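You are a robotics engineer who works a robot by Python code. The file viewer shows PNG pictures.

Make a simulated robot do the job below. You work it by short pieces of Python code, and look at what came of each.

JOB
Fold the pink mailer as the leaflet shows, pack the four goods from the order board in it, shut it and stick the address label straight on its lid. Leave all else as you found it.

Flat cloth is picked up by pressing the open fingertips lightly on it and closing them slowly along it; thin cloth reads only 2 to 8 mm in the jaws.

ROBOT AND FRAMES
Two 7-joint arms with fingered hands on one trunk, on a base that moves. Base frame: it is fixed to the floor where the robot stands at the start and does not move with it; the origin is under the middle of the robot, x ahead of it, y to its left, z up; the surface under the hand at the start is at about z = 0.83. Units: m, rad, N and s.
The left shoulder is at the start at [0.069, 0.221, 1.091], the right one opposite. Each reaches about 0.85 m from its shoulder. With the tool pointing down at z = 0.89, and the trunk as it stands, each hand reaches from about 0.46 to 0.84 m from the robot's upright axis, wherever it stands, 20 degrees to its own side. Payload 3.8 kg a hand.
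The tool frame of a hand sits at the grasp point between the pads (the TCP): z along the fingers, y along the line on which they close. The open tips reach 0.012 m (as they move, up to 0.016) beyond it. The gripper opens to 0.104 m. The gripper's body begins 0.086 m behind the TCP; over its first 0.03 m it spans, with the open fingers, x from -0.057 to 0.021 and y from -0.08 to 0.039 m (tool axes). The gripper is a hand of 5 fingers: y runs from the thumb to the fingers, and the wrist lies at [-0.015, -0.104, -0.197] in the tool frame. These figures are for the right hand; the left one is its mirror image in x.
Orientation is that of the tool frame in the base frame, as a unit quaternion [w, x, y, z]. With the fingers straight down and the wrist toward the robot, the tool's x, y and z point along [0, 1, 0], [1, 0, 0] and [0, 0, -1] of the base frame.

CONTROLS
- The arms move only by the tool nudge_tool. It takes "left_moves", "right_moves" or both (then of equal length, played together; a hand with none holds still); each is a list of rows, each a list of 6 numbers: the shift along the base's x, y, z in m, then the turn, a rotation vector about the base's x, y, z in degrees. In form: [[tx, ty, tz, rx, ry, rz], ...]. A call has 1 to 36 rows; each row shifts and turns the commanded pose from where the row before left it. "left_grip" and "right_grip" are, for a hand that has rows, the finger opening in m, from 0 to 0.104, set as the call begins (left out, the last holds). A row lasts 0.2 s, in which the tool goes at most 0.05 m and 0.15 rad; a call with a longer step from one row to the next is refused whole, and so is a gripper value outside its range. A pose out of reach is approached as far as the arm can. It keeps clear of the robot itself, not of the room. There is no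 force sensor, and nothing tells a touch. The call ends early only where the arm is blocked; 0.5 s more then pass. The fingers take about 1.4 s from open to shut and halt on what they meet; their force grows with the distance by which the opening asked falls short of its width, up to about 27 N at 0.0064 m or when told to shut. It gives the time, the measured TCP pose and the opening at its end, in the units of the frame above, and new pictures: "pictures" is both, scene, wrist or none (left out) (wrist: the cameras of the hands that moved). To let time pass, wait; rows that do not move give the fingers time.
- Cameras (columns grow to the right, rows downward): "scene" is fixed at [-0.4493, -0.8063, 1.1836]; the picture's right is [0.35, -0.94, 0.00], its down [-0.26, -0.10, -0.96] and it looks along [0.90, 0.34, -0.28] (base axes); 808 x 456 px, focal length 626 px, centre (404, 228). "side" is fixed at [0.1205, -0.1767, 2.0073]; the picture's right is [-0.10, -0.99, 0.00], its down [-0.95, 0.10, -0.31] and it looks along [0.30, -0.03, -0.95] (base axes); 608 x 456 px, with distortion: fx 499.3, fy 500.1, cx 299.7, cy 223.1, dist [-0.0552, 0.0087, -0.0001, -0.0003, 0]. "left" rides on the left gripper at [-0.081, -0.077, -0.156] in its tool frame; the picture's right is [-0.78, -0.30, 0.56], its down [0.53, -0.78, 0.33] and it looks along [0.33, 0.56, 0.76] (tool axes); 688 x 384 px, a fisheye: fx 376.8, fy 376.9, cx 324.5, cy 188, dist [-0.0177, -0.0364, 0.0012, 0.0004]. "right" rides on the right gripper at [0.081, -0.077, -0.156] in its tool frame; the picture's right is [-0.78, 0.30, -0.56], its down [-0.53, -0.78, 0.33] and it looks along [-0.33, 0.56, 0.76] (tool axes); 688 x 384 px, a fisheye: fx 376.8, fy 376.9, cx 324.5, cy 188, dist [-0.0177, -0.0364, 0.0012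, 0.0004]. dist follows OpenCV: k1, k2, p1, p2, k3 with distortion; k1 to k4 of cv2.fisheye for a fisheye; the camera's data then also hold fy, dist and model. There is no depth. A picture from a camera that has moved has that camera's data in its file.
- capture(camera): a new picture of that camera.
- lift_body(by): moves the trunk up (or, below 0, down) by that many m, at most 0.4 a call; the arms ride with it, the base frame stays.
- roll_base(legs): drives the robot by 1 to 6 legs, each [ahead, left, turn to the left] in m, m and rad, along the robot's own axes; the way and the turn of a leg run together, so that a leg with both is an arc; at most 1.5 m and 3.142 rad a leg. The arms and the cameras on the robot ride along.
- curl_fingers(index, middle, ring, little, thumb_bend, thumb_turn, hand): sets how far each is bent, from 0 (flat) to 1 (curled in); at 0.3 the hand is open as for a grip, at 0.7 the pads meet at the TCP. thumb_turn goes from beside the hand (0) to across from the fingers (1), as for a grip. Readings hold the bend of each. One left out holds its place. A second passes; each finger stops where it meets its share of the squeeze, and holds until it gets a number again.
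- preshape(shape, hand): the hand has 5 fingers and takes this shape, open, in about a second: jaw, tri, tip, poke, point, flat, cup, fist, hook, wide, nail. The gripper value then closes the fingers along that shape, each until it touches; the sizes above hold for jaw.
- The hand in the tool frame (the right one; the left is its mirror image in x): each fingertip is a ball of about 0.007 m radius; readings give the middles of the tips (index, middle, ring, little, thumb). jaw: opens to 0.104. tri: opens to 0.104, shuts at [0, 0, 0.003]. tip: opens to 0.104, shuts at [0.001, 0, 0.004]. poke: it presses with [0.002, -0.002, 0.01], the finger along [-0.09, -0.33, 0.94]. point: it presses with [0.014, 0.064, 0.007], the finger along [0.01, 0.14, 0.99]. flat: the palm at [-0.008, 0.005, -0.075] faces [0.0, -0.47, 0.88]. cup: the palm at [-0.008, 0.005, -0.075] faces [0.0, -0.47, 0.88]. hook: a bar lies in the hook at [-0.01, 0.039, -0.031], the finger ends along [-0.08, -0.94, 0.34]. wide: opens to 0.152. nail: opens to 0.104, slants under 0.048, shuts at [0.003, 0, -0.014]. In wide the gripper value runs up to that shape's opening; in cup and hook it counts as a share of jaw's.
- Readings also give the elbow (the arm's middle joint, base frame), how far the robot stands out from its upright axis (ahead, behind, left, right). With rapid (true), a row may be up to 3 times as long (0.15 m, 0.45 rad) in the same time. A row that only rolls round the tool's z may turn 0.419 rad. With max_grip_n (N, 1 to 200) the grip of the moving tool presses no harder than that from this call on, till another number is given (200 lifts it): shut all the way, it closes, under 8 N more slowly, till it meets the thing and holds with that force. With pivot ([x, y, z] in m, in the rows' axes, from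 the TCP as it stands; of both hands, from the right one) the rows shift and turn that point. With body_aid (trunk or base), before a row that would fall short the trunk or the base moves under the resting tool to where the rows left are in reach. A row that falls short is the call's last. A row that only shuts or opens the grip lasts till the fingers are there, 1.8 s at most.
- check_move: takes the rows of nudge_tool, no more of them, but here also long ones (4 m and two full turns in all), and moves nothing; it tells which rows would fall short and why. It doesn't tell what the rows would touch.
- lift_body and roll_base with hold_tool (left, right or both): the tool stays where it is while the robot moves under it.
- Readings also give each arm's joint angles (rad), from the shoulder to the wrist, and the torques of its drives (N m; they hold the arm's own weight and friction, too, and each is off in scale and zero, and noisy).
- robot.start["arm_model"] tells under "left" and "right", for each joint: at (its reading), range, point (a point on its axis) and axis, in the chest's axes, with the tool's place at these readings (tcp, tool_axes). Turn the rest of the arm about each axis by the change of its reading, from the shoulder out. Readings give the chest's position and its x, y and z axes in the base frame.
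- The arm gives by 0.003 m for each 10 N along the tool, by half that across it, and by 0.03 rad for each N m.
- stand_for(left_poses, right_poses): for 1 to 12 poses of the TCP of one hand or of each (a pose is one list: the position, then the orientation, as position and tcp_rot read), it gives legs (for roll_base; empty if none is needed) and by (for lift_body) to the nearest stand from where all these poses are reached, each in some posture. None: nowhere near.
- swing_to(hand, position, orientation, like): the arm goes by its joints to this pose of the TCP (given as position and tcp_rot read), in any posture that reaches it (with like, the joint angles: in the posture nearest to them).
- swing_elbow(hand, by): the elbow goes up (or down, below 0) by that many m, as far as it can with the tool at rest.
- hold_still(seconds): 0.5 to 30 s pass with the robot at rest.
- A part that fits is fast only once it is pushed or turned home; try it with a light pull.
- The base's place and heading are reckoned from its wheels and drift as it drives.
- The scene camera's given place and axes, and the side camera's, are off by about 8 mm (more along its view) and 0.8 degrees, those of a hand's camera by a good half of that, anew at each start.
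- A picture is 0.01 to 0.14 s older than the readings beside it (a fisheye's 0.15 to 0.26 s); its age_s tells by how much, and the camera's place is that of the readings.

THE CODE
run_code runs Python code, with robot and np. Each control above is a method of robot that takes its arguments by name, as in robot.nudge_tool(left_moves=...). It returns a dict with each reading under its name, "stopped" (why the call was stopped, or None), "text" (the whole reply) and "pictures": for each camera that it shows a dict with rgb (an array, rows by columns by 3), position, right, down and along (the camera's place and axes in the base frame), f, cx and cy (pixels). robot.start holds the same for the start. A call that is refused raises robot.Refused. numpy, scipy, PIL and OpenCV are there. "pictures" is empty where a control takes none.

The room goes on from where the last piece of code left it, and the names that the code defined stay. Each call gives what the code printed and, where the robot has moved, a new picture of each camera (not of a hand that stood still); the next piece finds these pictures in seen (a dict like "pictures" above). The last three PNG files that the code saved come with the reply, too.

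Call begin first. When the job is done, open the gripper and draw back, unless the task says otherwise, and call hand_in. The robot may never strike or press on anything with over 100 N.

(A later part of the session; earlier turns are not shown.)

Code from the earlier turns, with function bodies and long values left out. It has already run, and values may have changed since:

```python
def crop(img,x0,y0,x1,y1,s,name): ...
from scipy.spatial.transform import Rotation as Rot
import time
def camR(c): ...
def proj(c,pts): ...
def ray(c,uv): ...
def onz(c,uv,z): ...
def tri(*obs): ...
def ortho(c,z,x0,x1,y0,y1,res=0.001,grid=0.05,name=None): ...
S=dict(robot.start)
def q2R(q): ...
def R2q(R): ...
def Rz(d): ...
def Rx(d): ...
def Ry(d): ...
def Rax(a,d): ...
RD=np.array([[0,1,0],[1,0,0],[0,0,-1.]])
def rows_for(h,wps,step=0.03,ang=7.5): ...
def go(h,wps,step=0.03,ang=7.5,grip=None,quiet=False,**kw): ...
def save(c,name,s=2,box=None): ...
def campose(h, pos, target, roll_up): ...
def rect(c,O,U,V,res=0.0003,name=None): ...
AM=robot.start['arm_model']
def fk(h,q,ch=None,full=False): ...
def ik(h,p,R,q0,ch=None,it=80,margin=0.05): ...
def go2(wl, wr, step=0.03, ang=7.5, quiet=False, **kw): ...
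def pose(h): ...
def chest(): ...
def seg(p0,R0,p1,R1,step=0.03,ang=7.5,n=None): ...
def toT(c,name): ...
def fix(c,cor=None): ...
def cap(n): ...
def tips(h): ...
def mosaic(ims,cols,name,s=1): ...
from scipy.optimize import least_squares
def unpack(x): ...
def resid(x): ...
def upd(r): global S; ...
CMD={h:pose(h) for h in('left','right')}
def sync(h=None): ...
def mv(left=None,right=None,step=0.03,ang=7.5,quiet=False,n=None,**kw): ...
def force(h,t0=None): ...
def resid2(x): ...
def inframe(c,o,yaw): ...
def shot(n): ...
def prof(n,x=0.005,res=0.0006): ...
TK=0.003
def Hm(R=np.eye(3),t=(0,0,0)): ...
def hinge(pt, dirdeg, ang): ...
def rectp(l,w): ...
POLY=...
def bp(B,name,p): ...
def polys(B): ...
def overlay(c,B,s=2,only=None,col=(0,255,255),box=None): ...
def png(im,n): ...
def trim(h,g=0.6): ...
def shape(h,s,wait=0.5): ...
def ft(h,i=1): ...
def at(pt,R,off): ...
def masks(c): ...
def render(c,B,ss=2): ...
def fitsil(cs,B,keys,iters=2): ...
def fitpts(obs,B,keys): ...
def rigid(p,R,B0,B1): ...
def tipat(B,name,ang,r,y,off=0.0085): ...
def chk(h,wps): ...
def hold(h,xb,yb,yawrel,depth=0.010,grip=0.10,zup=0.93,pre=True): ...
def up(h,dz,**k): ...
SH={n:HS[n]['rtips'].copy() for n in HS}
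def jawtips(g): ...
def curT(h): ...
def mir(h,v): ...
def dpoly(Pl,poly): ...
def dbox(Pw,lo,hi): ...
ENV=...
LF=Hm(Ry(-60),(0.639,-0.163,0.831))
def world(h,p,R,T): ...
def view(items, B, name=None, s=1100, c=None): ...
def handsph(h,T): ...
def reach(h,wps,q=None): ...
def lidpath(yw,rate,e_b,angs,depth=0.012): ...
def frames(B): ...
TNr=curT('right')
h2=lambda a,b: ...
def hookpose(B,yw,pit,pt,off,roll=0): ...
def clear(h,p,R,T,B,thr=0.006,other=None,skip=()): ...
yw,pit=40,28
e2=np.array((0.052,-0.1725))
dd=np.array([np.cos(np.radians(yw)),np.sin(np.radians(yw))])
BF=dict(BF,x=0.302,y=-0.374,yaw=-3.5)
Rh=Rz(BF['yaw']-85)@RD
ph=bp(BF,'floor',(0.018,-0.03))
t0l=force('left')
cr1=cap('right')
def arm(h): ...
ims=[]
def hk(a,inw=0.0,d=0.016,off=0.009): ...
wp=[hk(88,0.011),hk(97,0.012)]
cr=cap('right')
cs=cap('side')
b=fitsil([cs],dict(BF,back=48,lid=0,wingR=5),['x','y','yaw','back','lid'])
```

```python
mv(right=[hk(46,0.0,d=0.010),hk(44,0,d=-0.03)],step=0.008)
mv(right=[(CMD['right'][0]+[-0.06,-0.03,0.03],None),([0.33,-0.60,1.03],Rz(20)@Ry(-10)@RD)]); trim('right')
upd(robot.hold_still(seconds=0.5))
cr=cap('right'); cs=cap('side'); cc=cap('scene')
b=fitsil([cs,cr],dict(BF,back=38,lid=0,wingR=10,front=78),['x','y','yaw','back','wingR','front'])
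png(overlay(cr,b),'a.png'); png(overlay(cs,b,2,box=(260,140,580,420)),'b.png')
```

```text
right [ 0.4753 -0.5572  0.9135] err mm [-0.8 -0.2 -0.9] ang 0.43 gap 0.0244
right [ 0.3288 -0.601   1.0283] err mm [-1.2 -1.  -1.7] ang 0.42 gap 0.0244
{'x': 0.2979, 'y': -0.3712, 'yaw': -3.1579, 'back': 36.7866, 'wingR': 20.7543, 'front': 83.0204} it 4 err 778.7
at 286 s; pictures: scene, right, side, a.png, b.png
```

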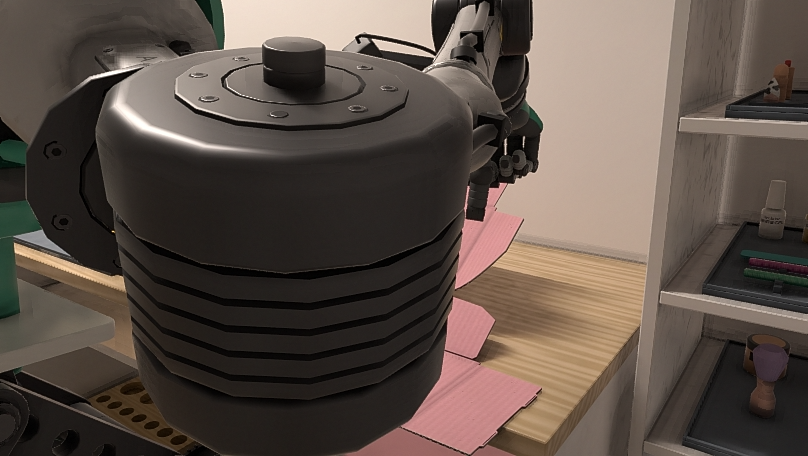

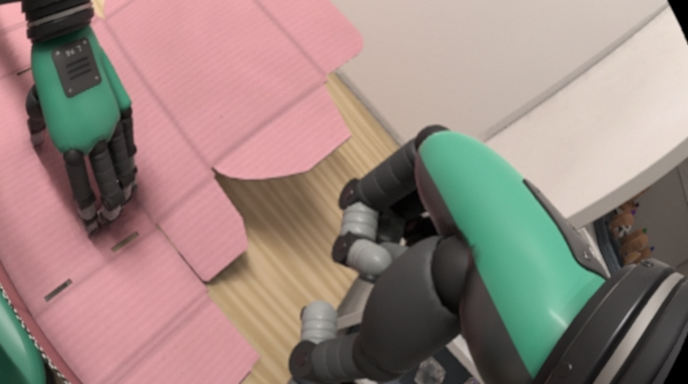

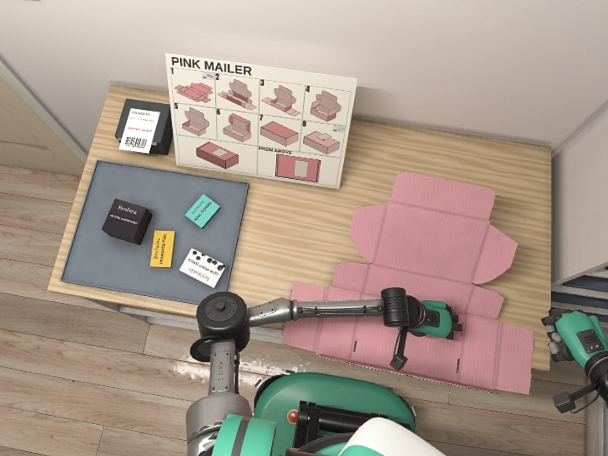

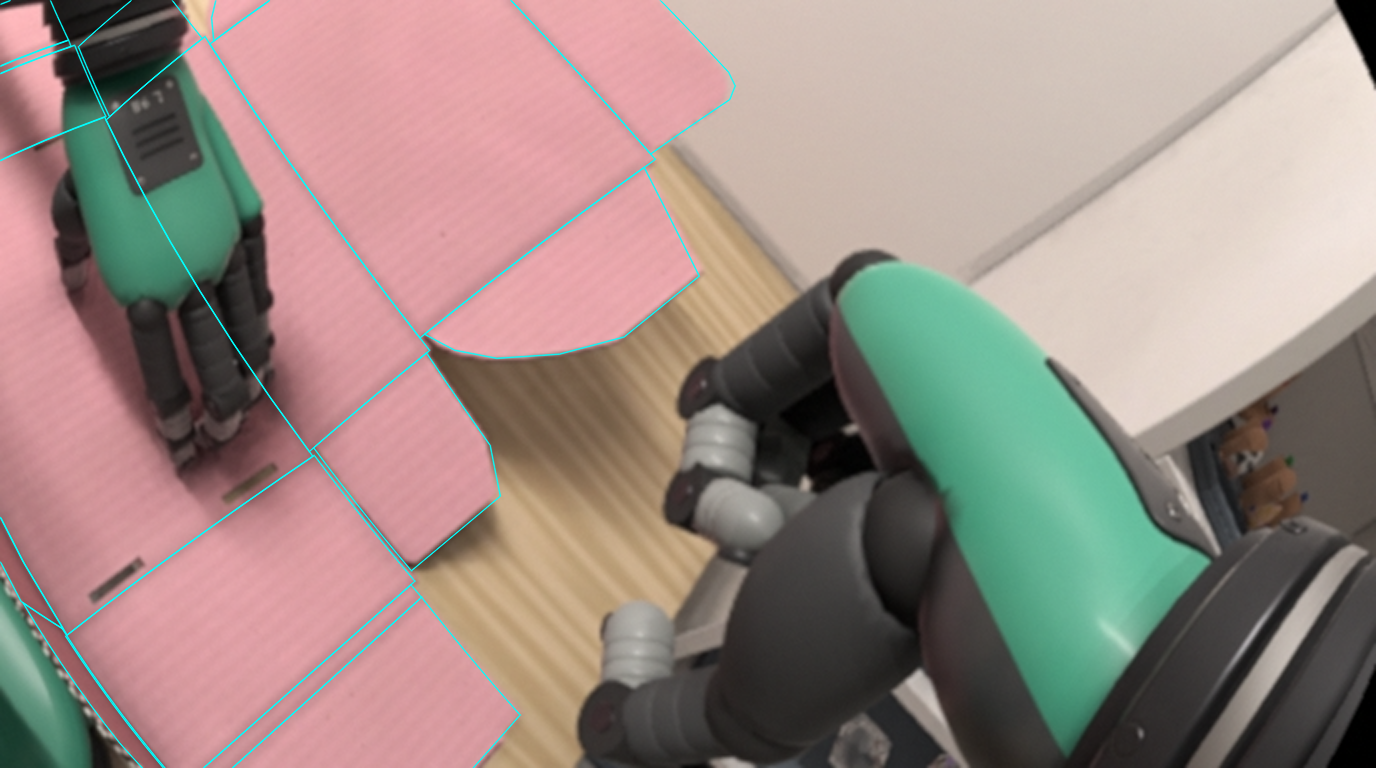

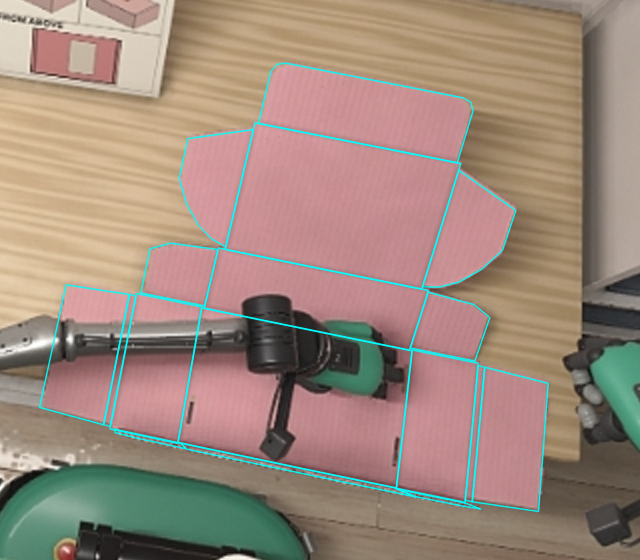

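```python
BOX=dict(b,front=79,tilt=0)
up('left',0.12); mv(left=[([0.34,-0.12,1.0],Rz(-55)@RD)]); trim('left')
shape('right','jaw',0); mv(right=[(None,None)],right_grip=0.045); trim('right')
TJ=curT('right'); oTh=ft('right',4)
Rg=Rz(BOX['yaw']+8)@Ry(-6)@RD; pt_=bp(BOX,'floor',(-0.079-0.016,-0.105)); pt_[2]=0.848
w=at(pt_,Rg,oTh); print(clear('right',*w,TJ,BOX))
w2=at(pt_+[0.125,0.01,0],Rz(14)@Rg,oTh)
wp=[(w[0]+[-0.005,0,0.11],Rg),w,w2]
chk('right',wp)
```

```text
left [ 0.3415 -0.1173  0.9987] err mm [ 1.5  2.7 -1.3] ang 0.12 gap 0.0964
right [ 0.33   -0.6007  1.0271] err mm [ 0.8 -0.1 -1.9] ang 0.13 gap 0.0452
{'thumb/front': 0, 'thumb_tip/front': 4}
['right hand would fall short: row 1, 2, 3 (row 1: joint 4 at its end (1 is at the shoulder); short by 0.169 m and 0.262 rad; another posture of the arm reaches the last pose; with body_aid the robot looks for a place from which the rows are in reach)']
at 296 s; pictures: scene, right, left, side
```

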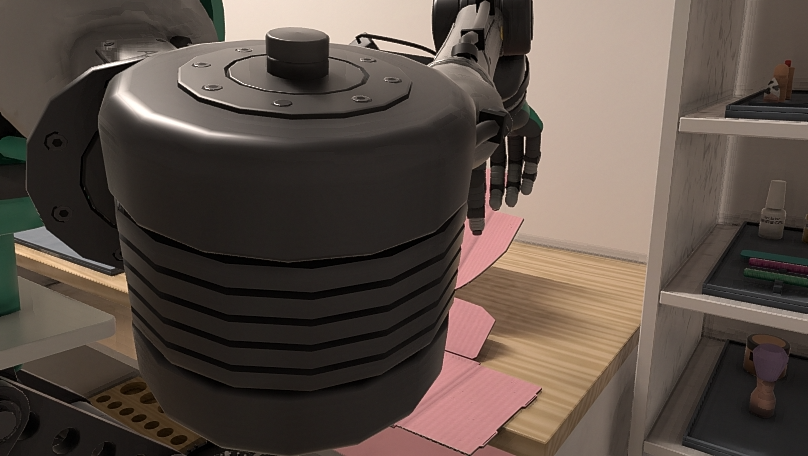

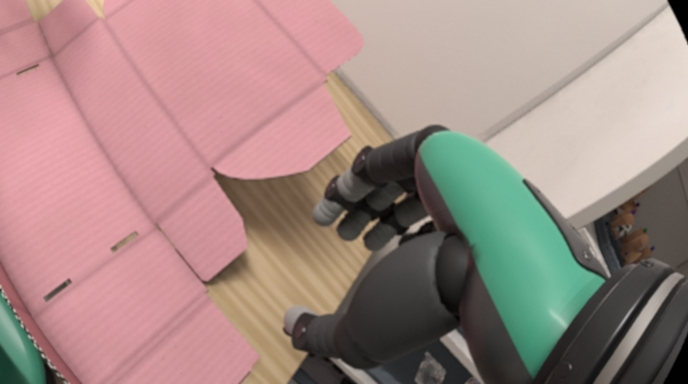

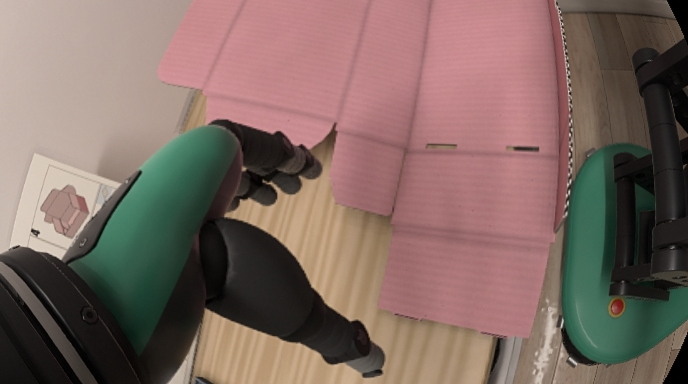

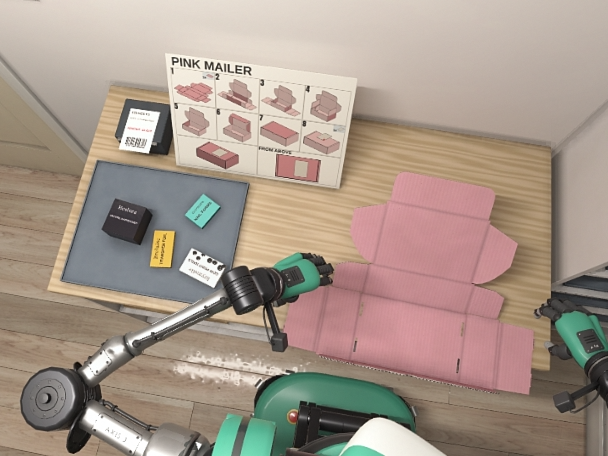

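```python
r=upd(robot.roll_base(legs=[[-0.07,0,0]])); r=upd(robot.lift_body(by=0.05)); sync(); print(chest()[0],pose('left')[0],pose('right')[0])
chk('right',wp)
cl=cap('left'); cs=cap('side')
b1=fitsil([cl],BOX,['x','y','yaw']); b2=fitsil([cs],BOX,['x','y','yaw'])
png(overlay(cl,b2),'a.png')
```

```text
[-0.1159 -0.2751  1.2622] [ 0.2713 -0.1169  1.0479] [ 0.26   -0.5997  1.0766]
['right hand would fall short: row 1, 2 (row 1: joint 4 at its end (1 is at the shoulder); short by 0.144 m and 0.227 rad; another posture of the arm reaches the last pose; with body_aid the robot looks for a place from which the rows are in reach)']
{'x': 0.2995, 'y': -0.3756, 'yaw': -3.2324} it 2 err 669.9
{'x': 0.3005, 'y': -0.3723, 'yaw': -3.058} it 4 err 435.1
at 299 s; pictures: scene, right, left, side, a.png
```

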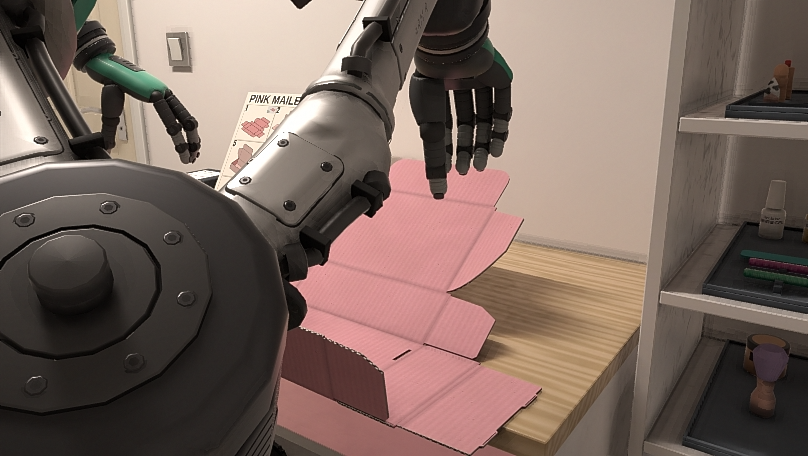

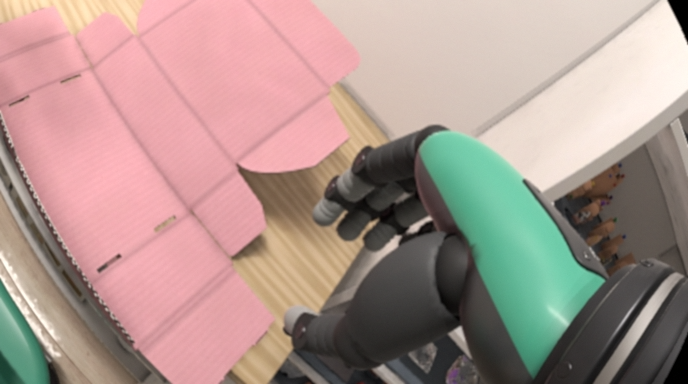

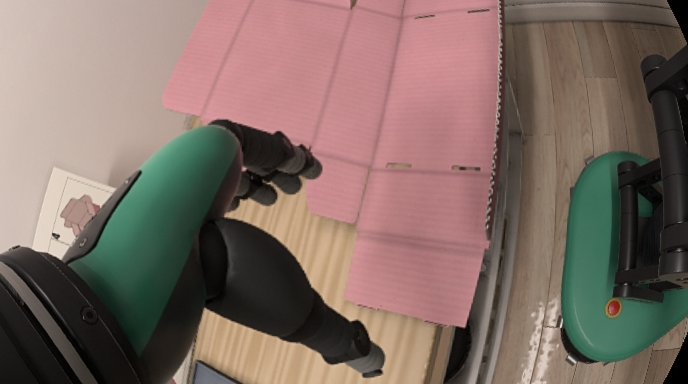

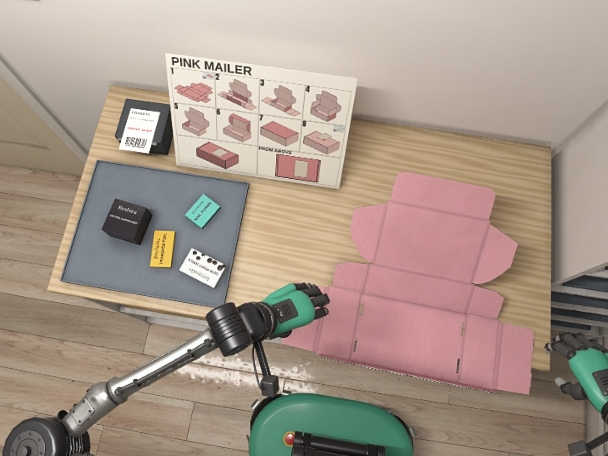

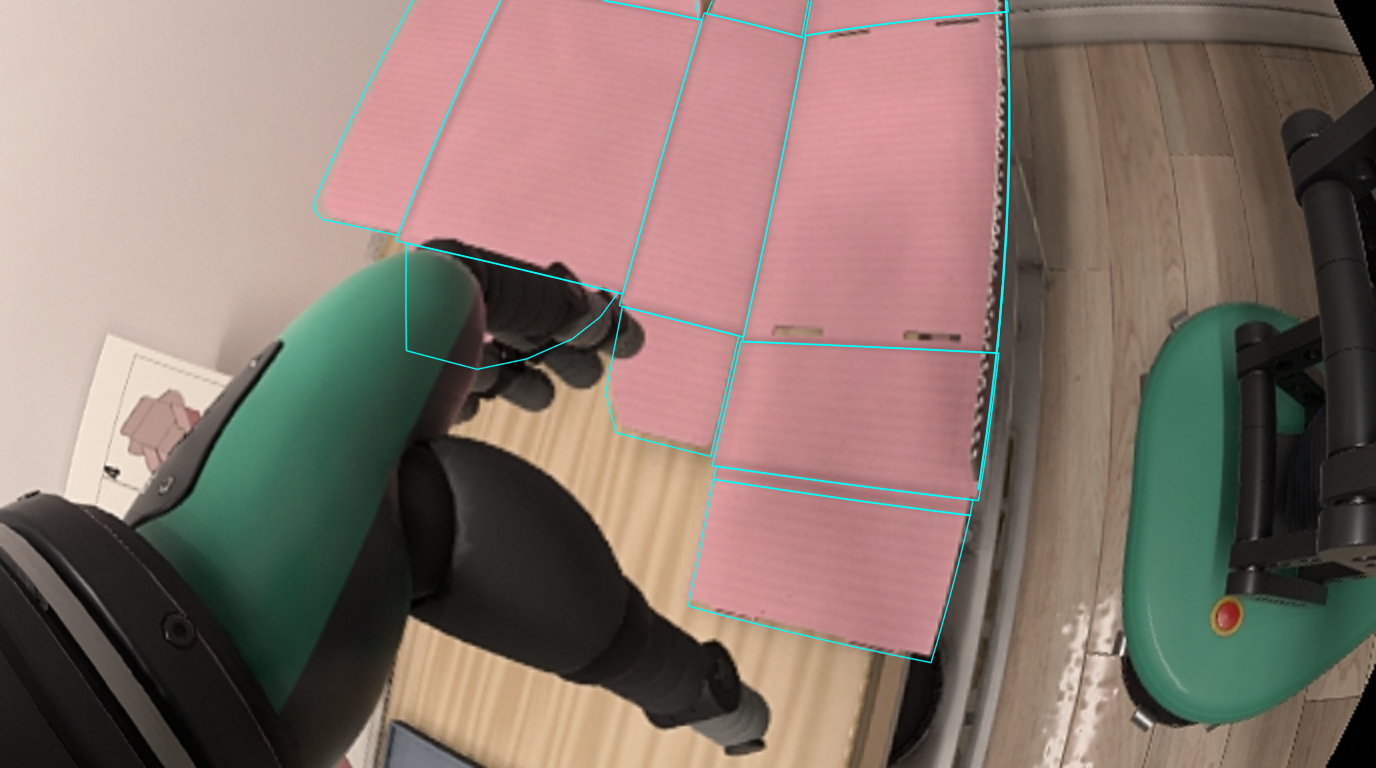

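```python
BOX=dict(b2,y=-0.3745,x=0.2995)
r=upd(robot.lift_body(by=0.10)); sync(); print(chest()[0],pose('right')[0],S['trunk travel left (down, up)'])
Rg=Rz(BOX['yaw']+8)@Ry(-3)@RD; pt_=bp(BOX,'floor',(-0.079-0.018,-0.105)); pt_[2]=0.848
w=at(pt_,Rg,oTh); w2=at(pt_+[0.07,0.005,0],Rz(8)@Rg,oTh); w3=at(pt_+[0.128,0.01,0],Rz(14)@Rg,oTh)
wp=[([0.27,-0.58,0.96],Rz(10)@RD),(w[0]+[-0.005,0,0.085],Rg),w]
if chk('right',wp+[w2,w3]):
    mv(right=wp[:2]); trim('right',0.9); mv(right=[w],step=0.02); mv(right=[w2],step=0.01)
    cs=cap('side'); BOX=fitsil([cs],dict(BOX,x=0.34,yaw=4),['x','y','yaw'])
    mv(right=[w3],step=0.01)
    cs=cap('side'); BOX=fitsil([cs],dict(BOX,x=BOX['x']+0.04,yaw=BOX['yaw']+7),['x','y','yaw']); png(overlay(cs,BOX,2,box=(260,140,580,420)),'a.png')
```

```text
[-0.1287 -0.2752  1.3621] [ 0.26   -0.5993  1.1757] [-0.432, 0.024]
['every row is in reach']
right [ 0.22   -0.4702  0.9403] err mm [-2.3  1.2  2.2] ang 0.29 gap 0.0452
right [ 0.2304 -0.4743  0.8518] err mm [ 3.1 -2.9 -1.3] ang 0.23 gap 0.0452
right [ 0.2986 -0.463   0.851 ] err mm [ 2.  -0.8 -2.1] ang 0.41 gap 0.0452
{'x': 0.3477, 'y': -0.3632, 'yaw': 6.0577} it 24 err 328.6
right [ 0.3547 -0.455   0.8521] err mm [ 1.  -0.9 -1. ] ang 0.2 gap 0.0452
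{'x': 0.3896, 'y': -0.353, 'yaw': 14.9978} it 4 err 580.8
at 308 s; pictures: scene, right, left, side, a.png
```

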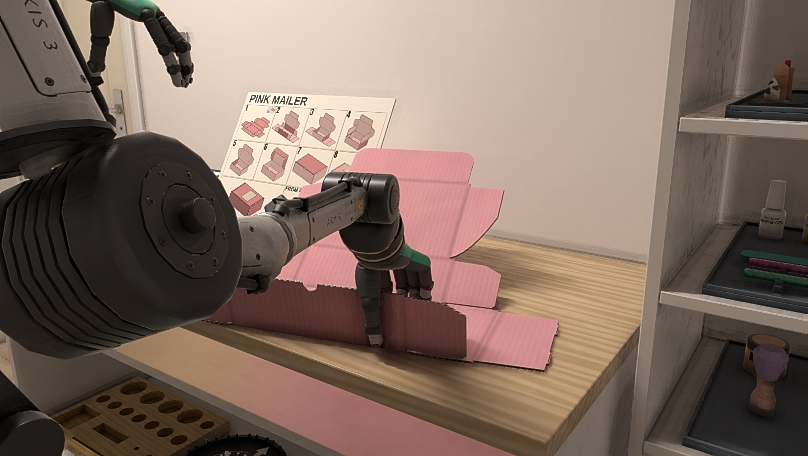

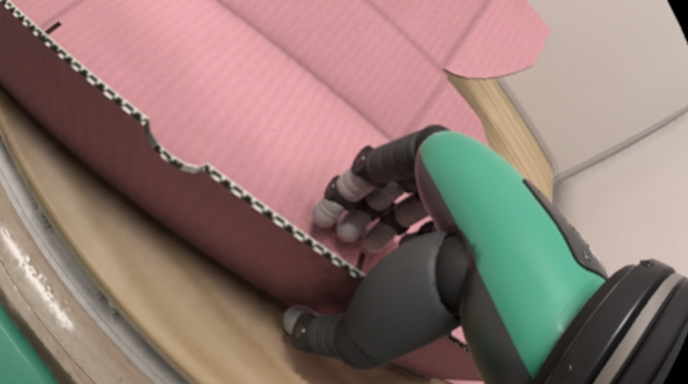

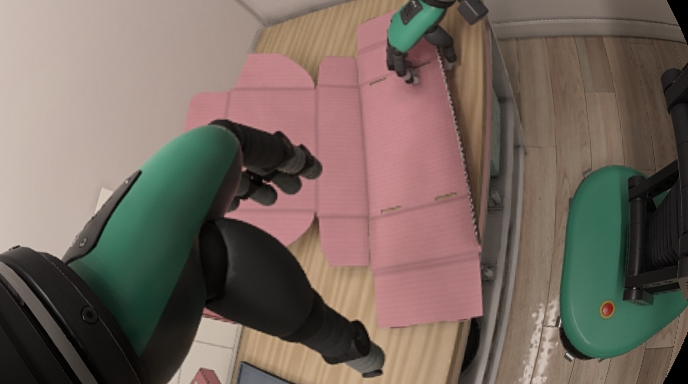

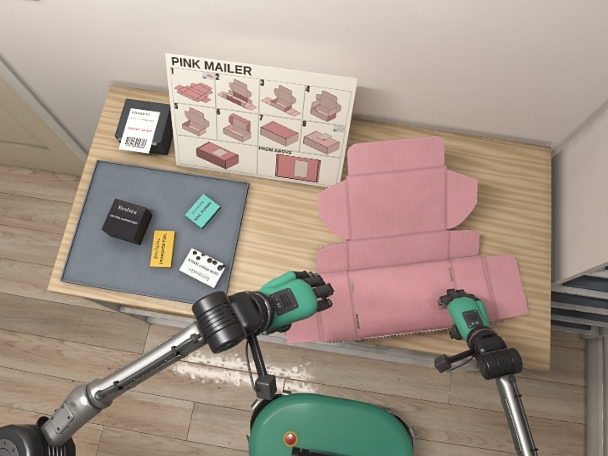

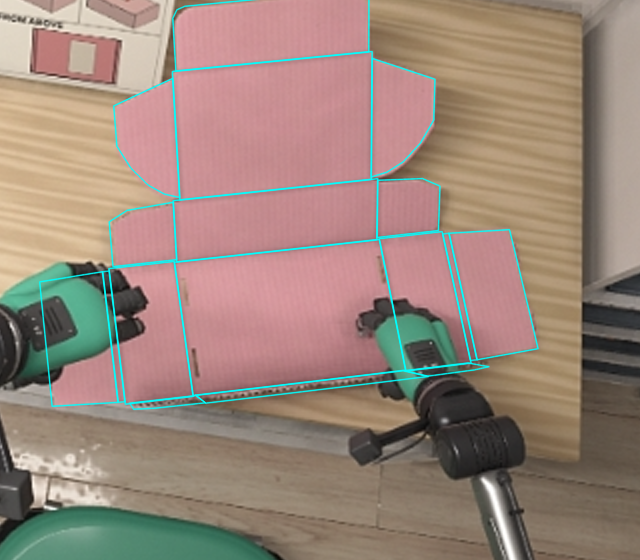

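```python
_HC={}
def hs_c(h,T):
    k=(h,np.round(T,4).tobytes())
    if k not in _HC: _HC[k]=handsph(h,np.array(T))
    return _HC[k]
def world(h,p,R,T):
    n,P_,r=hs_c(h,T); return n,p+P_@R.T,r
def armsph(pts):
    return np.array([pts[5]+(pts[3]-pts[5])*s for s in(0.2,0.35,0.5,0.65,0.8,1.0)]),np.array([0.03,0.03,0.032,0.035,0.04,0.062])
def optq(h,T,B,goals,q0,qprev=None,margin=0.008,allow=(),Rprior=None,wR=0.0,other=None,ch=None,wq=0.01,side=None,extra=None):
    """goals: [(tool point, world point, weight)]; allow: prefixes 'part/panel' that may touch; side:{panel:+1/-1}"""
    n,Ph,r=hs_c(h,T); F=frames(B); ch=ch or chest(); rg=np.array(AM[h]['range']); qprev=q0 if qprev is None else qprev
    names=n+['arm']*6
    M={k:np.array([(0 if any((a+'/'+k).startswith(x.split('/')[0]) and (a+'/'+k).endswith('/'+x.split('/')[1]) for x in allow) else margin) for a in names]) for k in list(POLY)+['table']}
    O=None if other is None else world(*other)
    def res(q):
        p,R,pts,axs=fk(h,q,ch,True); A,ra=armsph(pts); Pw=np.vstack([p+Ph@R.T,A]); rr=np.r_[r,ra]; out=[]
        for tp,wp_,w in goals: out.append((p+R@tp-wp_)*w)
        for k,poly in POLY.items():
            Pl=(Pw-F[k][:3,3])@F[k][:3,:3]
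            if np.abs(Pl[:,2]).min()>0.08 and not(side and k in side): out.append(np.zeros(len(rr))); continue
            d=dpoly(Pl,poly)
            if side and k in side:
                ins=d<=np.abs(Pl[:,2])+1e-9; d=np.where(ins,Pl[:,2]*side[k],d)
            out.append(np.maximum(0,M[k]-(d-rr-TK/2)-0.0015))
        for k,(lo,hi) in ENV.items():
            d=dbox(Pw,lo,hi)
            if k=='table': d=np.where((d==0)|((Pw[:,0]>0.272)&(Pw[:,2]<0.83)),Pw[:,2]-0.83,d)
            out.append(np.maximum(0,(M[k] if k=='table' else 0.025)-(d-rr)))
        out.append(np.maximum(0,0.03-(dpoly((Pw-LF[:3,3])@LF[:3,:3],[(0,0),(0.303,0),(0.303,0.42),(0,0.42)])-rr)))
        out.append(np.maximum(0,0.17+rr-np.linalg.norm(Pw[:,:2]-ch[0][:2],axis=1)))
        if O is not None: out.append(np.maximum(0,0.025-((np.linalg.norm(Pw[:,None]-O[1][None],axis=2)-O[2][None]).min(1)-rr)))
        lo=rg[:,0]+0.25; lo[3]=0.65
        out.append(0.05*np.maximum(0,lo-q)); out.append(0.05*np.maximum(0,q-rg[:,1]+0.25)); out.append(wq*(q-qprev))
        if Rprior is not None: out.append(wR*Rot.from_matrix(R@Rprior.T).as_rotvec())
        if extra: out.append(extra(p,R))
        return np.concatenate(out)
    s=least_squares(res,np.clip(q0,rg[:,0]+0.02,rg[:,1]-0.02),bounds=(rg[:,0],rg[:,1]),max_nfev=60,xtol=1e-4,ftol=1e-4)
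    p,R=fk(h,s.x,ch); return s.x,p,R,np.sqrt(2*s.cost)
FD=np.array([0,0.77,0.638]); FD/=np.linalg.norm(FD)
def handR(h,head,slope,roll):
    """flat fingers point along heading, sloping down; roll>0 turns the thumb up"""
    R0=Ry(-np.degrees(np.arctan2(FD[2],FD[1])))@RD
    return Rz(head)@Ry(slope)@Rx(roll if h=='right' else -roll)@R0
def desc(h,R):
    f=R@FD; head=np.degrees(np.arctan2(f[1],f[0])); sl=-np.degrees(np.arcsin(f[2]))
    Q=(handR(h,head,sl,0).T@R); a=np.degrees(Rot.from_matrix(Q).as_rotvec()@FD)
    return [round(head),round(sl),round(a if h=='right' else -a)]
up('right',0.11)
mv(right=[([0.33,-0.52,1.05],Rz(20)@RD)]); trim('right')
r=upd(robot.lift_body(by=-0.16)); sync(); print(chest()[0],pose('right')[0],pose('left')[0])
shape('left','flat',1.0)
for tb,tt in((1,0),(0.7,0),(1,0.4)):
    upd(robot.curl_fingers(thumb_bend=tb,thumb_turn=tt,hand='left')); upd(robot.hold_still(seconds=0.7)); print(tb,tt,curT('left')[4],S['left_bend'])
shape('left','flat',1.0)
cs=cap('side'); cl=cap('left'); cr=cap('right'); BOX=fitsil([cs,cr],BOX,['x','y','yaw','back','front'])
```

```text
right [ 0.3332 -0.5241  1.0467] err mm [ 3.2 -4.1 -3.3] ang 0.42 gap 0.0454
[-0.1046 -0.274   1.203 ] [ 0.3312 -0.5203  0.8918] [ 0.2712 -0.1182  0.9911]
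1 0 [ 0.0404  0.0438 -0.0535] [0.01, 0.0, 0.0, 0.02, 0.97, 0.01]
0.7 0 [ 0.0928  0.0123 -0.0614] [0.01, 0.0, 0.0, 0.01, 0.34, 0.14]
1 0.4 [ 0.0343  0.0376 -0.0421] [0.01, 0.0, 0.0, 0.0, 0.99, 0.16]
{'x': 0.3952, 'y': -0.3547, 'yaw': 17.4024, 'back': 39.1367, 'front': 80.8568} it 7 err 3154.8
at 323 s; pictures: scene, right, left, side
```

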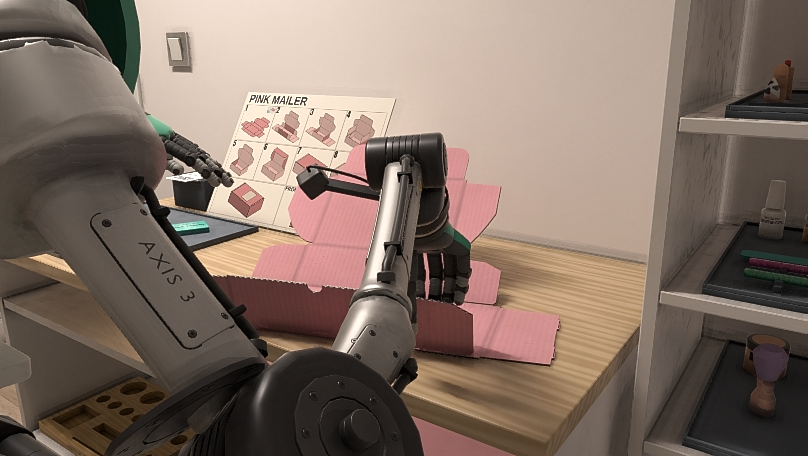

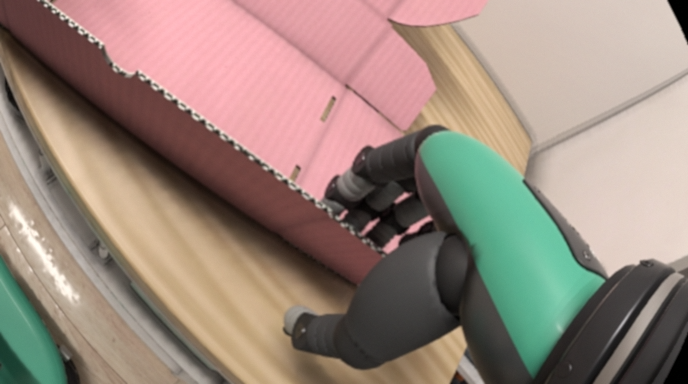

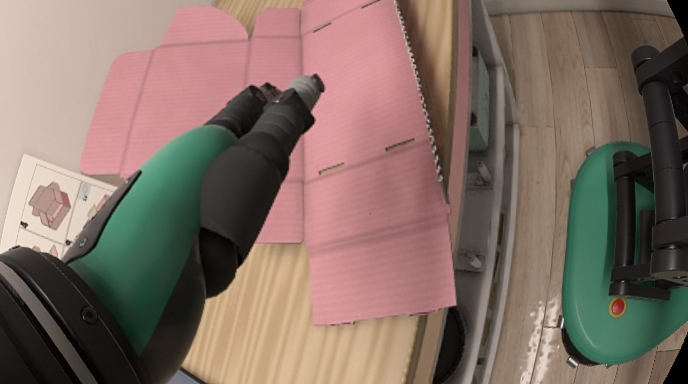

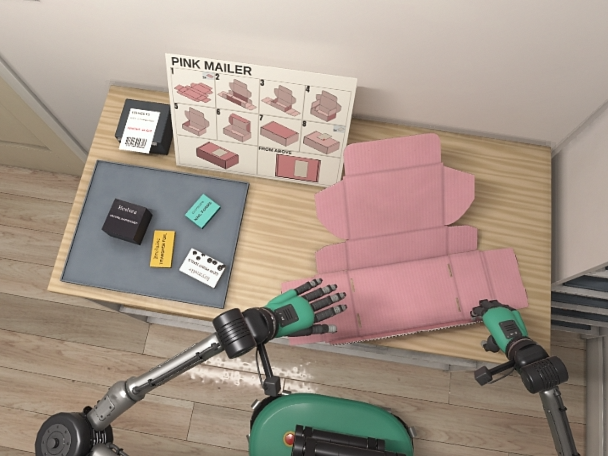

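```python
up('right',0.09); mv(right=[([0.36,-0.54,1.0],None)]); trim('right')
cs=cap('side'); cl=cap('left'); cr=cap('right'); BOX=fitsil([cs],BOX,['x','y','yaw','back'])
for c in (cl,cr): fitsil([c],BOX,['x','y','yaw'])
TF=curT('left'); oM=ft('left',1)
q=ik('left',*at(bp(BOX,'floor',(0.17,0.06,0.08)),handR('left',-100,15,90),oM),S['left_joint angles'])[0]
t=time.time(); sol2=[]
for a,r_,y_ in((130,0.085,0.04),(110,0.085,0.04),(90,0.085,0.04),(70,0.095,0.045),(55,0.115,0.05),(38,0.15,0.06)):
    B=dict(BOX,back=a)
    q,p,R,c=optq('left',TF,B,[(oM,bp(B,'back',(r_,y_,-0.0085)),2)],q,allow=('middle/lid','middle/back','index_tip/lid','ring_tip/back','ring_tip/lid'),side={'lid':-1,'back':-1,'wingL':-1,'eBL':-1},wq=0.004)
    sol2.append((a,p,R,q)); print(a,desc('left',R),q.round(2),round(c,4),(p+R@oM-bp(B,'back',(r_,y_,-0.0085))).round(3),clear('left',p,R,TF,B))
print(time.time()-t)
```

```text
right [ 0.3607 -0.5413  0.9978] err mm [ 0.7 -1.3 -2.2] ang 0.2 gap 0.0451
{'x': 0.3948, 'y': -0.3548, 'yaw': 17.4091, 'back': 38.7244} it 6 err 521.7
{'x': 0.397, 'y': -0.3584, 'yaw': 17.3512} it 3 err 1368.5
{'x': 0.3977, 'y': -0.355, 'yaw': 17.6048} it 6 err 1987.9
130 [-108, 15, 66] [ 1.04  0.29 -0.87  0.68  2.   -1.77 -0.62] 0.0032 [ 0. -0. -0.] {'middle_tip/back': 2, 'ring_tip/back': -1, 'middle_tip/lid': 0}
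110 [-104, 16, 64] [ 1.07  0.31 -0.85  0.67  2.   -1.73 -0.61] 0.0002 [-0.  0.  0.] {'middle_tip/back': 2, 'index_tip/lid': 1, 'middle_tip/lid': 0}
90 [-95, 9, 88] [ 1.    0.32 -0.77  0.65  2.16 -1.68 -0.23] 0.0017 [0. 0. 0.] {'middle_tip/back': 2, 'ring_tip/back': 4, 'index_tip/lid': 0, 'middle_tip/lid': 0}
70 [-90, 10, 117] [ 1.04  0.31 -0.78  0.56  2.28 -1.66  0.26] 0.0085 [ 0.002  0.001 -0.001] {'ring_tip/back': 1, 'little_tip/back': 2, 'index_tip/lid': 4, 'middle_tip/lid': 2, 'ring_tip/lid': 1, 'thumb/wingL': 4}
55 [-76, -6, 134] [ 0.91  0.26 -0.62  0.46  2.51 -1.57  0.36] 0.0228 [ 0.004  0.002 -0.004] {'little_tip/back': -2, 'ring_tip/lid': 2, 'little_tip/lid': 3, 'thumb/wingL': -2, 'palm/eBL': 5}
38 [-65, -6, 158] [ 0.89  0.26 -0.55  0.47  2.61 -1.38  0.68] 0.0401 [ 0.006  0.004 -0.01 ] {'ring_tip/lid': 4, 'little/lid': 4, 'little_tip/lid': -4, 'ring/wingL': 5, 'little/wingL': 4, 'thumb/wingL': -7, 'palm/wingL': -1, 'wrist/table': -2}
1.9973912239074707
at 324 s; pictures: scene, right, side
```

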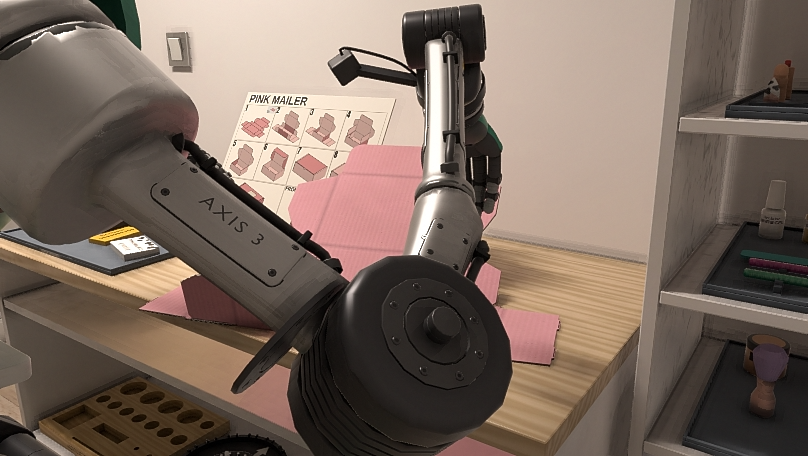

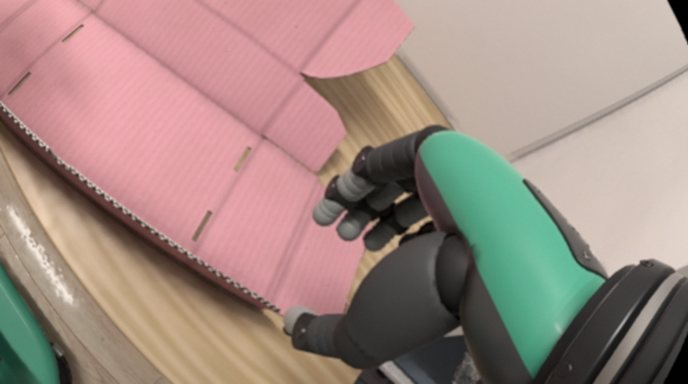

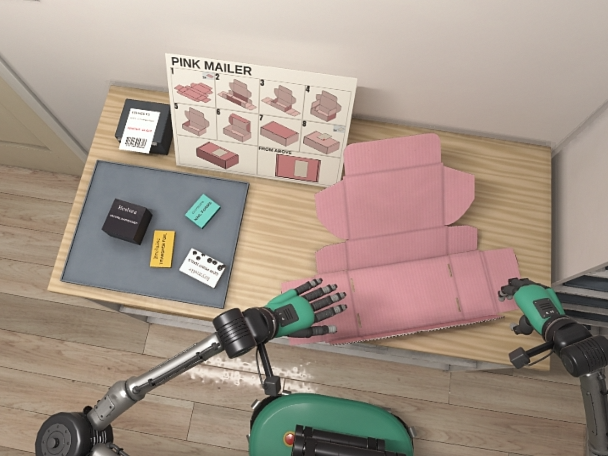

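```python
def chest_at(z):
    cp,cR=chest(); zs=[1.0,1.0995,1.21,1.252,1.362]; xs=[0.075,0.030,-0.003,-0.0155,-0.028]; ts=[18,11.9,5.2,2.8,0]
    dx=np.interp(z,zs,xs)-np.interp(cp[2],zs,xs); dt=np.interp(z,zs,ts)-np.interp(cp[2],zs,ts)
    return cp+[dx,0,z-cp[2]],Ry(dt)@cR
BOX.update(x=0.397,y=-0.3565,yaw=17.4)
ch=chest_at(1.12)
q=sol2[2][3]; sol2=[]
for a,r_,y_ in((132,0.085,0.04),(110,0.085,0.04),(90,0.085,0.04),(70,0.095,0.05),(55,0.12,0.07),(38,0.15,0.095)):
    B=dict(BOX,back=a)
    q,p,R,c=optq('left',TF,B,[(oM,bp(B,'back',(r_,y_,-0.0085)),2)],q,allow=('middle/lid','middle/back','index_tip/lid','ring_tip/back','ring_tip/lid'),side={'lid':-1,'back':-1,'wingL':-1,'eBL':-1},wq=0.003,ch=ch,margin=0.010)
    sol2.append((a,p,R,q)); print(a,desc('left',R),q.round(2),round(c,4),(p+R@oM-bp(B,'back',(r_,y_,-0.0085))).round(3),clear('left',p,R,TF,B))
B=dict(BOX,back=132,lid=7)
for nm,T,xb,yb,R0 in(('jaw',jawtips(0.1),-0.02,0.02,Rz(25)@Ry(-15)@RD),('jaw',jawtips(0.1),-0.035,0.02,Rz(25)@Ry(-15)@RD),('flat',SH['flat'],0.03,0.02,Rz(30)@RD),('flat',SH['flat'],0.01,0.02,Rz(70)@RD)):
    tg=bp(B,'floor',(xb,yb,0.0085)); q0=ik('right',*at(tg,R0,T[1]),S['right_joint angles'],ch)[0]
    q,p,R,c=optq('right',T,B,[(T[1],tg,2)],q0,allow=('index/floor','middle/floor','ring/floor','index/table','middle/table','ring/table','thumb/table'),side={'lid':1,'back':1,'tuck':1},wq=0.002,ch=ch)
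    print(nm,xb,desc('right',R),q.round(2),round(c,4),clear('right',p,R,T,B,thr=0.012))
```

```text
132 [-111, 16, 63] [ 1.15  0.44 -0.86  1.05  2.1  -1.76 -0.42] 0.0015 [0. 0. 0.] {'middle_tip/back': 2, 'ring_tip/back': 0, 'middle_tip/lid': 0}
110 [-106, 16, 61] [ 1.17  0.45 -0.84  1.03  2.09 -1.72 -0.41] 0.0002 [-0.  0.  0.] {'middle_tip/back': 2, 'index_tip/lid': 0, 'middle_tip/lid': 0}
90 [-101, 5, 81] [ 1.13  0.39 -0.78  0.84  2.26 -1.75 -0.2 ] 0.001 [ 0.  0. -0.] {'middle_tip/back': 2, 'index_tip/lid': 0, 'middle_tip/lid': 0}
70 [-93, -6, 107] [ 1.04  0.39 -0.72  0.78  2.48 -1.69  0.15] 0.0013 [ 0.  0. -0.] {'ring_tip/back': 2, 'index_tip/lid': 2, 'middle_tip/lid': 0, 'ring_tip/lid': 4}
55 [-92, -1, 126] [ 1.17  0.39 -0.75  0.61  2.51 -1.74  0.5 ] 0.006 [ 0.002  0.    -0.001] {'index_tip/lid': 3, 'middle_tip/lid': 2, 'ring_tip/lid': 3}
38 [-84, 5, 152] [ 1.24  0.41 -0.74  0.51  2.52 -1.62  0.95] 0.0252 [ 0.006  0.003 -0.005] {'ring_tip/lid': 3, 'ring_tip/wingL': 4, 'little_tip/wingL': -2, 'thumb/wingL': 2}
jaw -0.02 [37, 32, 14] [ 0.25  0.62 -0.34  2.36  0.7  -1.29  0.32] 0.0055 {'index_tip/floor': 4, 'middle_tip/floor': 0, 'ring_tip/floor': 1, 'thumb/front': 11, 'palm/front': 5, 'wrist/tuck': 5, 'index_tip/table': 7, 'middle_tip/table': 3, 'ring_tip/table': 4, 'thumb_tip/table': -1}
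jaw -0.035 [46, 32, 12] [ 0.29  0.79 -0.35  2.35  0.93 -1.19  0.18] 0.0056 {'index_tip/floor': 4, 'middle_tip/floor': 1, 'ring_tip/floor': 2, 'palm/front': 5, 'wrist/tuck': 4, 'index_tip/table': 7, 'middle_tip/table': 4, 'ring_tip/table': 5, 'thumb_tip/table': 4}
flat 0.03 [10, 40, 13] [ 0.47  0.45 -0.71  2.33  0.22 -1.67  0.91] 0.0271 {'middle_tip/floor': 5, 'ring_tip/floor': 6, 'thumb/front': -3, 'palm/front': -1, 'index/back': 8, 'middle/back': 9, 'index/lid': 6, 'middle/lid': 7, 'flange/tuck': 6, 'wrist/tuck': -12, 'cam/tuck': 5, 'middle_tip/table': 8, 'ring_tip/table': 9}
flat 0.01 [66, 35, 35] [ 0.42  0.73 -0.29  2.04  1.38 -1.39 -0.01] 0.0308 {'middle_tip/floor': 8, 'ring_tip/floor': 2, 'little_tip/floor': 3, 'thumb/front': -5, 'palm/front': 3, 'flange/front': 12, 'flange/lid': 1, 'flange/tuck': 1, 'wrist/tuck': 0, 'cam/tuck': -2, 'flange/wingR': 1, 'middle_tip/table': 11, 'ring_tip/table': 5, 'little_tip/table': 6}
at 324 s; pictures: none, as the robot has not moved
```

```python
def trunk(by):
    mv(left=[(CMD['left'][0]+[0,0,max(0,-by)],None)],right=[(CMD['right'][0]+[0,0,max(0,-by)],None)],quiet=True) if by<0 else None
    upd(robot.lift_body(by=by)); sync(); print('chest',chest()[0],pose('left')[0],pose('right')[0])
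mv(right=[([0.42,-0.54,0.98],None)],left=[([0.36,-0.05,0.99],None)],quiet=True)
trunk(-0.085)
tab=[(38,0.15,0.095,(-86,5,150)),(46,0.135,0.083,(-89,3,138)),(55,0.12,0.07,(-92,1,126)),(70,0.095,0.05,(-95,1,107)),(80,0.088,0.044,(-98,4,96)),(90,0.085,0.04,(-101,8,85)),(100,0.085,0.04,(-104,11,76)),(110,0.085,0.04,(-106,14,68)),(120,0.085,0.04,(-109,15,63)),(134,0.085,0.04,(-111,16,58))]
def bw(a,r_,y_,o,off=0.0085): return at(bp(dict(BOX,back=a),'back',(r_,y_,-off)),handR('left',*o),oM)
e1=bw(38,0.15,0.11,(-86,5,150),0.028); e0=bw(38,0.15,0.215,(-80,5,150),0.028)
pre=[([0.42,-0.03,0.99],handR('left',-75,12,70)),(e0[0]+[-0.03,0,0.05],handR('left',-78,8,135)),e0,e1]
for w in pre: print(clear('left',*w,TF,BOX,thr=0.02))
for t_ in tab: print(t_[0],clear('left',*bw(*t_),TF,dict(BOX,back=t_[0]),thr=0.005))
chk('left',pre+[bw(*t_) for t_ in tab])
Rh=Rz(BOX['yaw']+22)@Ry(-4)@RD; Tj=jawtips(0.1); hp=at(bp(BOX,'floor',(-0.028,0.035,0.0085)),Rh,Tj[1])
print(clear('right',*hp,Tj,dict(BOX,back=132,lid=7),thr=0.008)); chk('right',[(hp[0]+[0,0,0.09],Rh),hp])
```

```text
chest [-0.0752 -0.2747  1.1139] [ 0.3583 -0.0499  0.9903] [ 0.4205 -0.5405  0.9796]
{}
{}
{'wrist/goods': 10}
{'ring_tip/lid': 19, 'ring_tip/wingL': 17, 'little_tip/wingL': 13, 'thumb/wingL': 17, 'wrist/goods': 10}
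38 {'index_tip/lid': 2, 'middle_tip/lid': 0, 'ring_tip/lid': -4, 'middle/wingL': 5, 'ring_tip/wingL': -1, 'little/wingL': 1, 'little_tip/wingL': -8, 'thumb/wingL': -4, 'thumb_tip/wingL': -2, 'palm/wingL': 3}
46 {'index_tip/lid': 1, 'middle_tip/lid': 0, 'ring_tip/lid': -1, 'little_tip/wingL': -1, 'thumb/wingL': -2, 'thumb_tip/wingL': 0}
55 {'index_tip/lid': 1, 'middle_tip/lid': 0, 'ring_tip/lid': 1, 'little_tip/lid': 5, 'thumb_tip/lid': 4, 'little_tip/wingL': 5, 'thumb/wingL': 5, 'thumb_tip/wingL': 4}
70 {'ring_tip/back': 3, 'index_tip/lid': 1, 'middle_tip/lid': 0, 'ring_tip/lid': 4}
80 {'middle_tip/back': 4, 'ring_tip/back': 4, 'index_tip/lid': 0, 'middle_tip/lid': 0}
90 {'middle_tip/back': 2, 'index_tip/lid': 0, 'middle_tip/lid': 0}
100 {'middle_tip/back': 2, 'index_tip/lid': 1, 'middle_tip/lid': 0}
110 {'middle_tip/back': 2, 'index_tip/lid': 3, 'middle_tip/lid': 0}
120 {'middle_tip/back': 2, 'ring_tip/back': 4, 'middle_tip/lid': 0}
134 {'middle_tip/back': 2, 'ring_tip/back': 1, 'middle_tip/lid': 0}
['left hand would fall short: row 6 (row 6: the arm is stretched; short by 0.011 m and 0.017 rad; another posture of the arm reaches the last pose; with body_aid the robot looks for a place from which the rows are in reach)']
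{'index_tip/floor': 1, 'middle_tip/floor': 0, 'ring_tip/floor': 4, 'palm/front': 8, 'wrist/tuck': -3, 'index_tip/table': 4, 'middle_tip/table': 3, 'ring_tip/table': 7, 'thumb_tip/table': 2}
['every row is in reach']
at 328 s; pictures: scene, right, left, side
```

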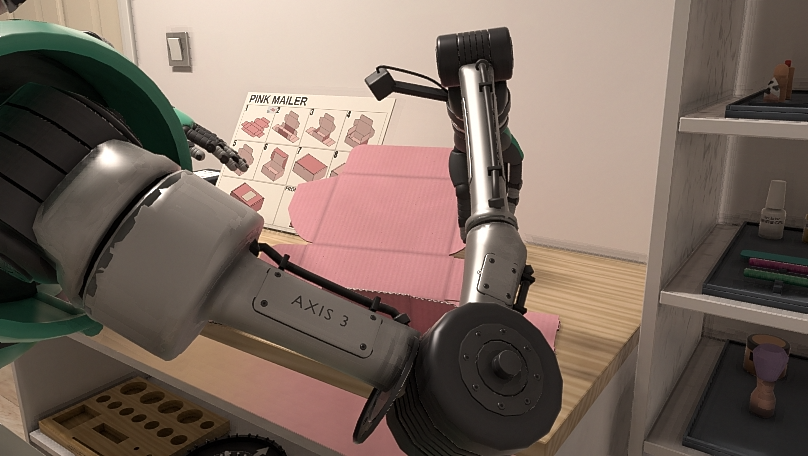

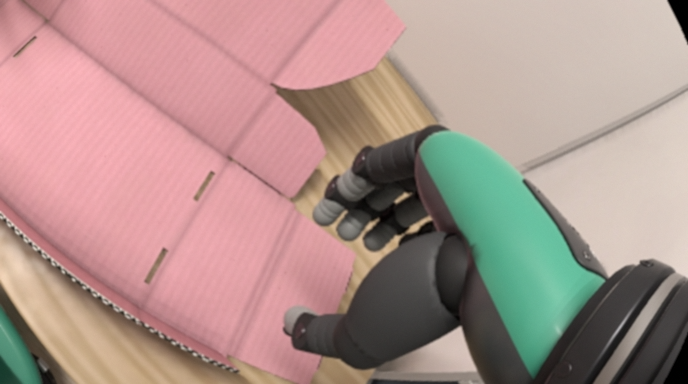

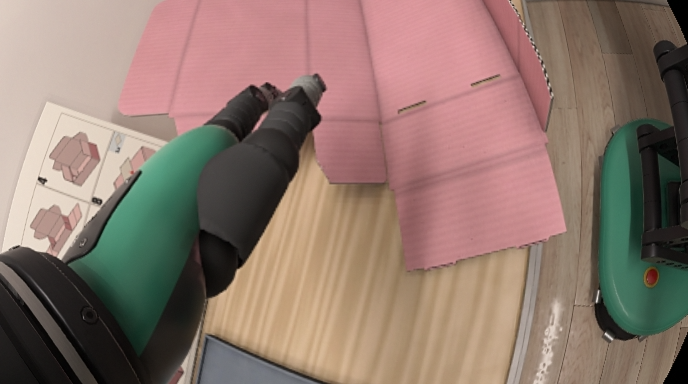

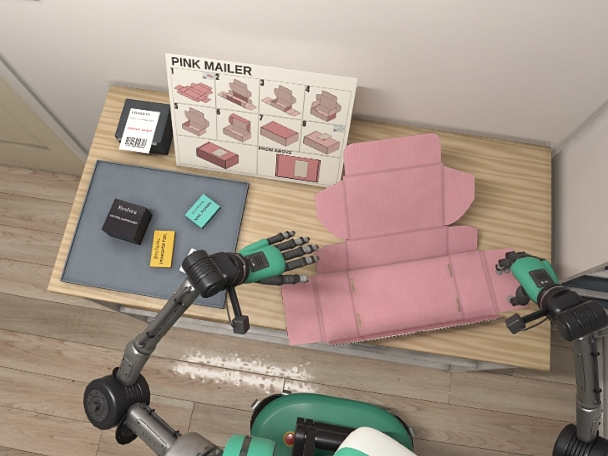

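```python
tab[0]=(38,0.148,0.10,(-78,6,148)); tab[1]=(46,0.135,0.085,(-84,3,138))
e1=bw(38,0.148,0.115,(-76,7,148),0.026); e0=bw(38,0.148,0.215,(-76,8,148),0.026)
pre=[([0.42,-0.03,0.99],handR('left',-72,12,70)),(e0[0]+[-0.03,0,0.05],handR('left',-74,9,135)),e0,e1]
for w in pre: print(clear('left',*w,TF,BOX,thr=0.015))
if chk('left',pre+[bw(*t_) for t_ in tab]):
    mv(right=[(hp[0]+[0.0,-0.03,0.11],Rh),(hp[0]+[0,0,0.09],Rh)],right_grip=0.10); trim('right',0.8)
    mv(right=[(hp[0]+[0,0,0.012],Rh)]); trim('right',0.5); t0=force('right')
    mv(right=[(hp[0]+[0,0,-0.010],Rh)],step=0.008); print(force('right',t0),tips('right')[:,2])
    mv(left=pre[:2]); trim('left',0.8); mv(left=pre[2:],step=0.015); print(arm('left'))
```

```text
{}
{}
{}
{'ring_tip/wingL': 14, 'little_tip/wingL': 7, 'thumb/wingL': 5, 'thumb_tip/wingL': 9}
['every row is in reach']
right [ 0.3067 -0.3578  0.9303] err mm [-1.6  1.8  0.3] ang 0.31 gap 0.098
right [ 0.3092 -0.3615  0.8496] err mm [ 1.  -1.9 -2.4] ang 0.37 gap 0.098
right [ 0.3086 -0.3593  0.8364] err mm [0.3 0.3 6.4] ang 2.03 gap 0.1004
[ 0.7336  4.0603 13.5759] [0.8397 0.8394 0.8425 0.8613 0.8278]
left [ 0.4593 -0.0388  1.0349] err mm [ 1.9  1.4 -1.1] ang 0.36 gap 0.096
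left [ 0.516  -0.1355  0.9868] err mm [-1.  -1.3  1.8] ang 0.52 gap 0.096
('elbow', array([0.169, 0.077, 0.937]), 'wrist', array([0.498, 0.082, 0.932]), 'q', array([ 0.95,  0.52, -0.43,  0.99,  2.3 , -1.41,  1.06]))
at 340 s; pictures: scene, right, left, side
```

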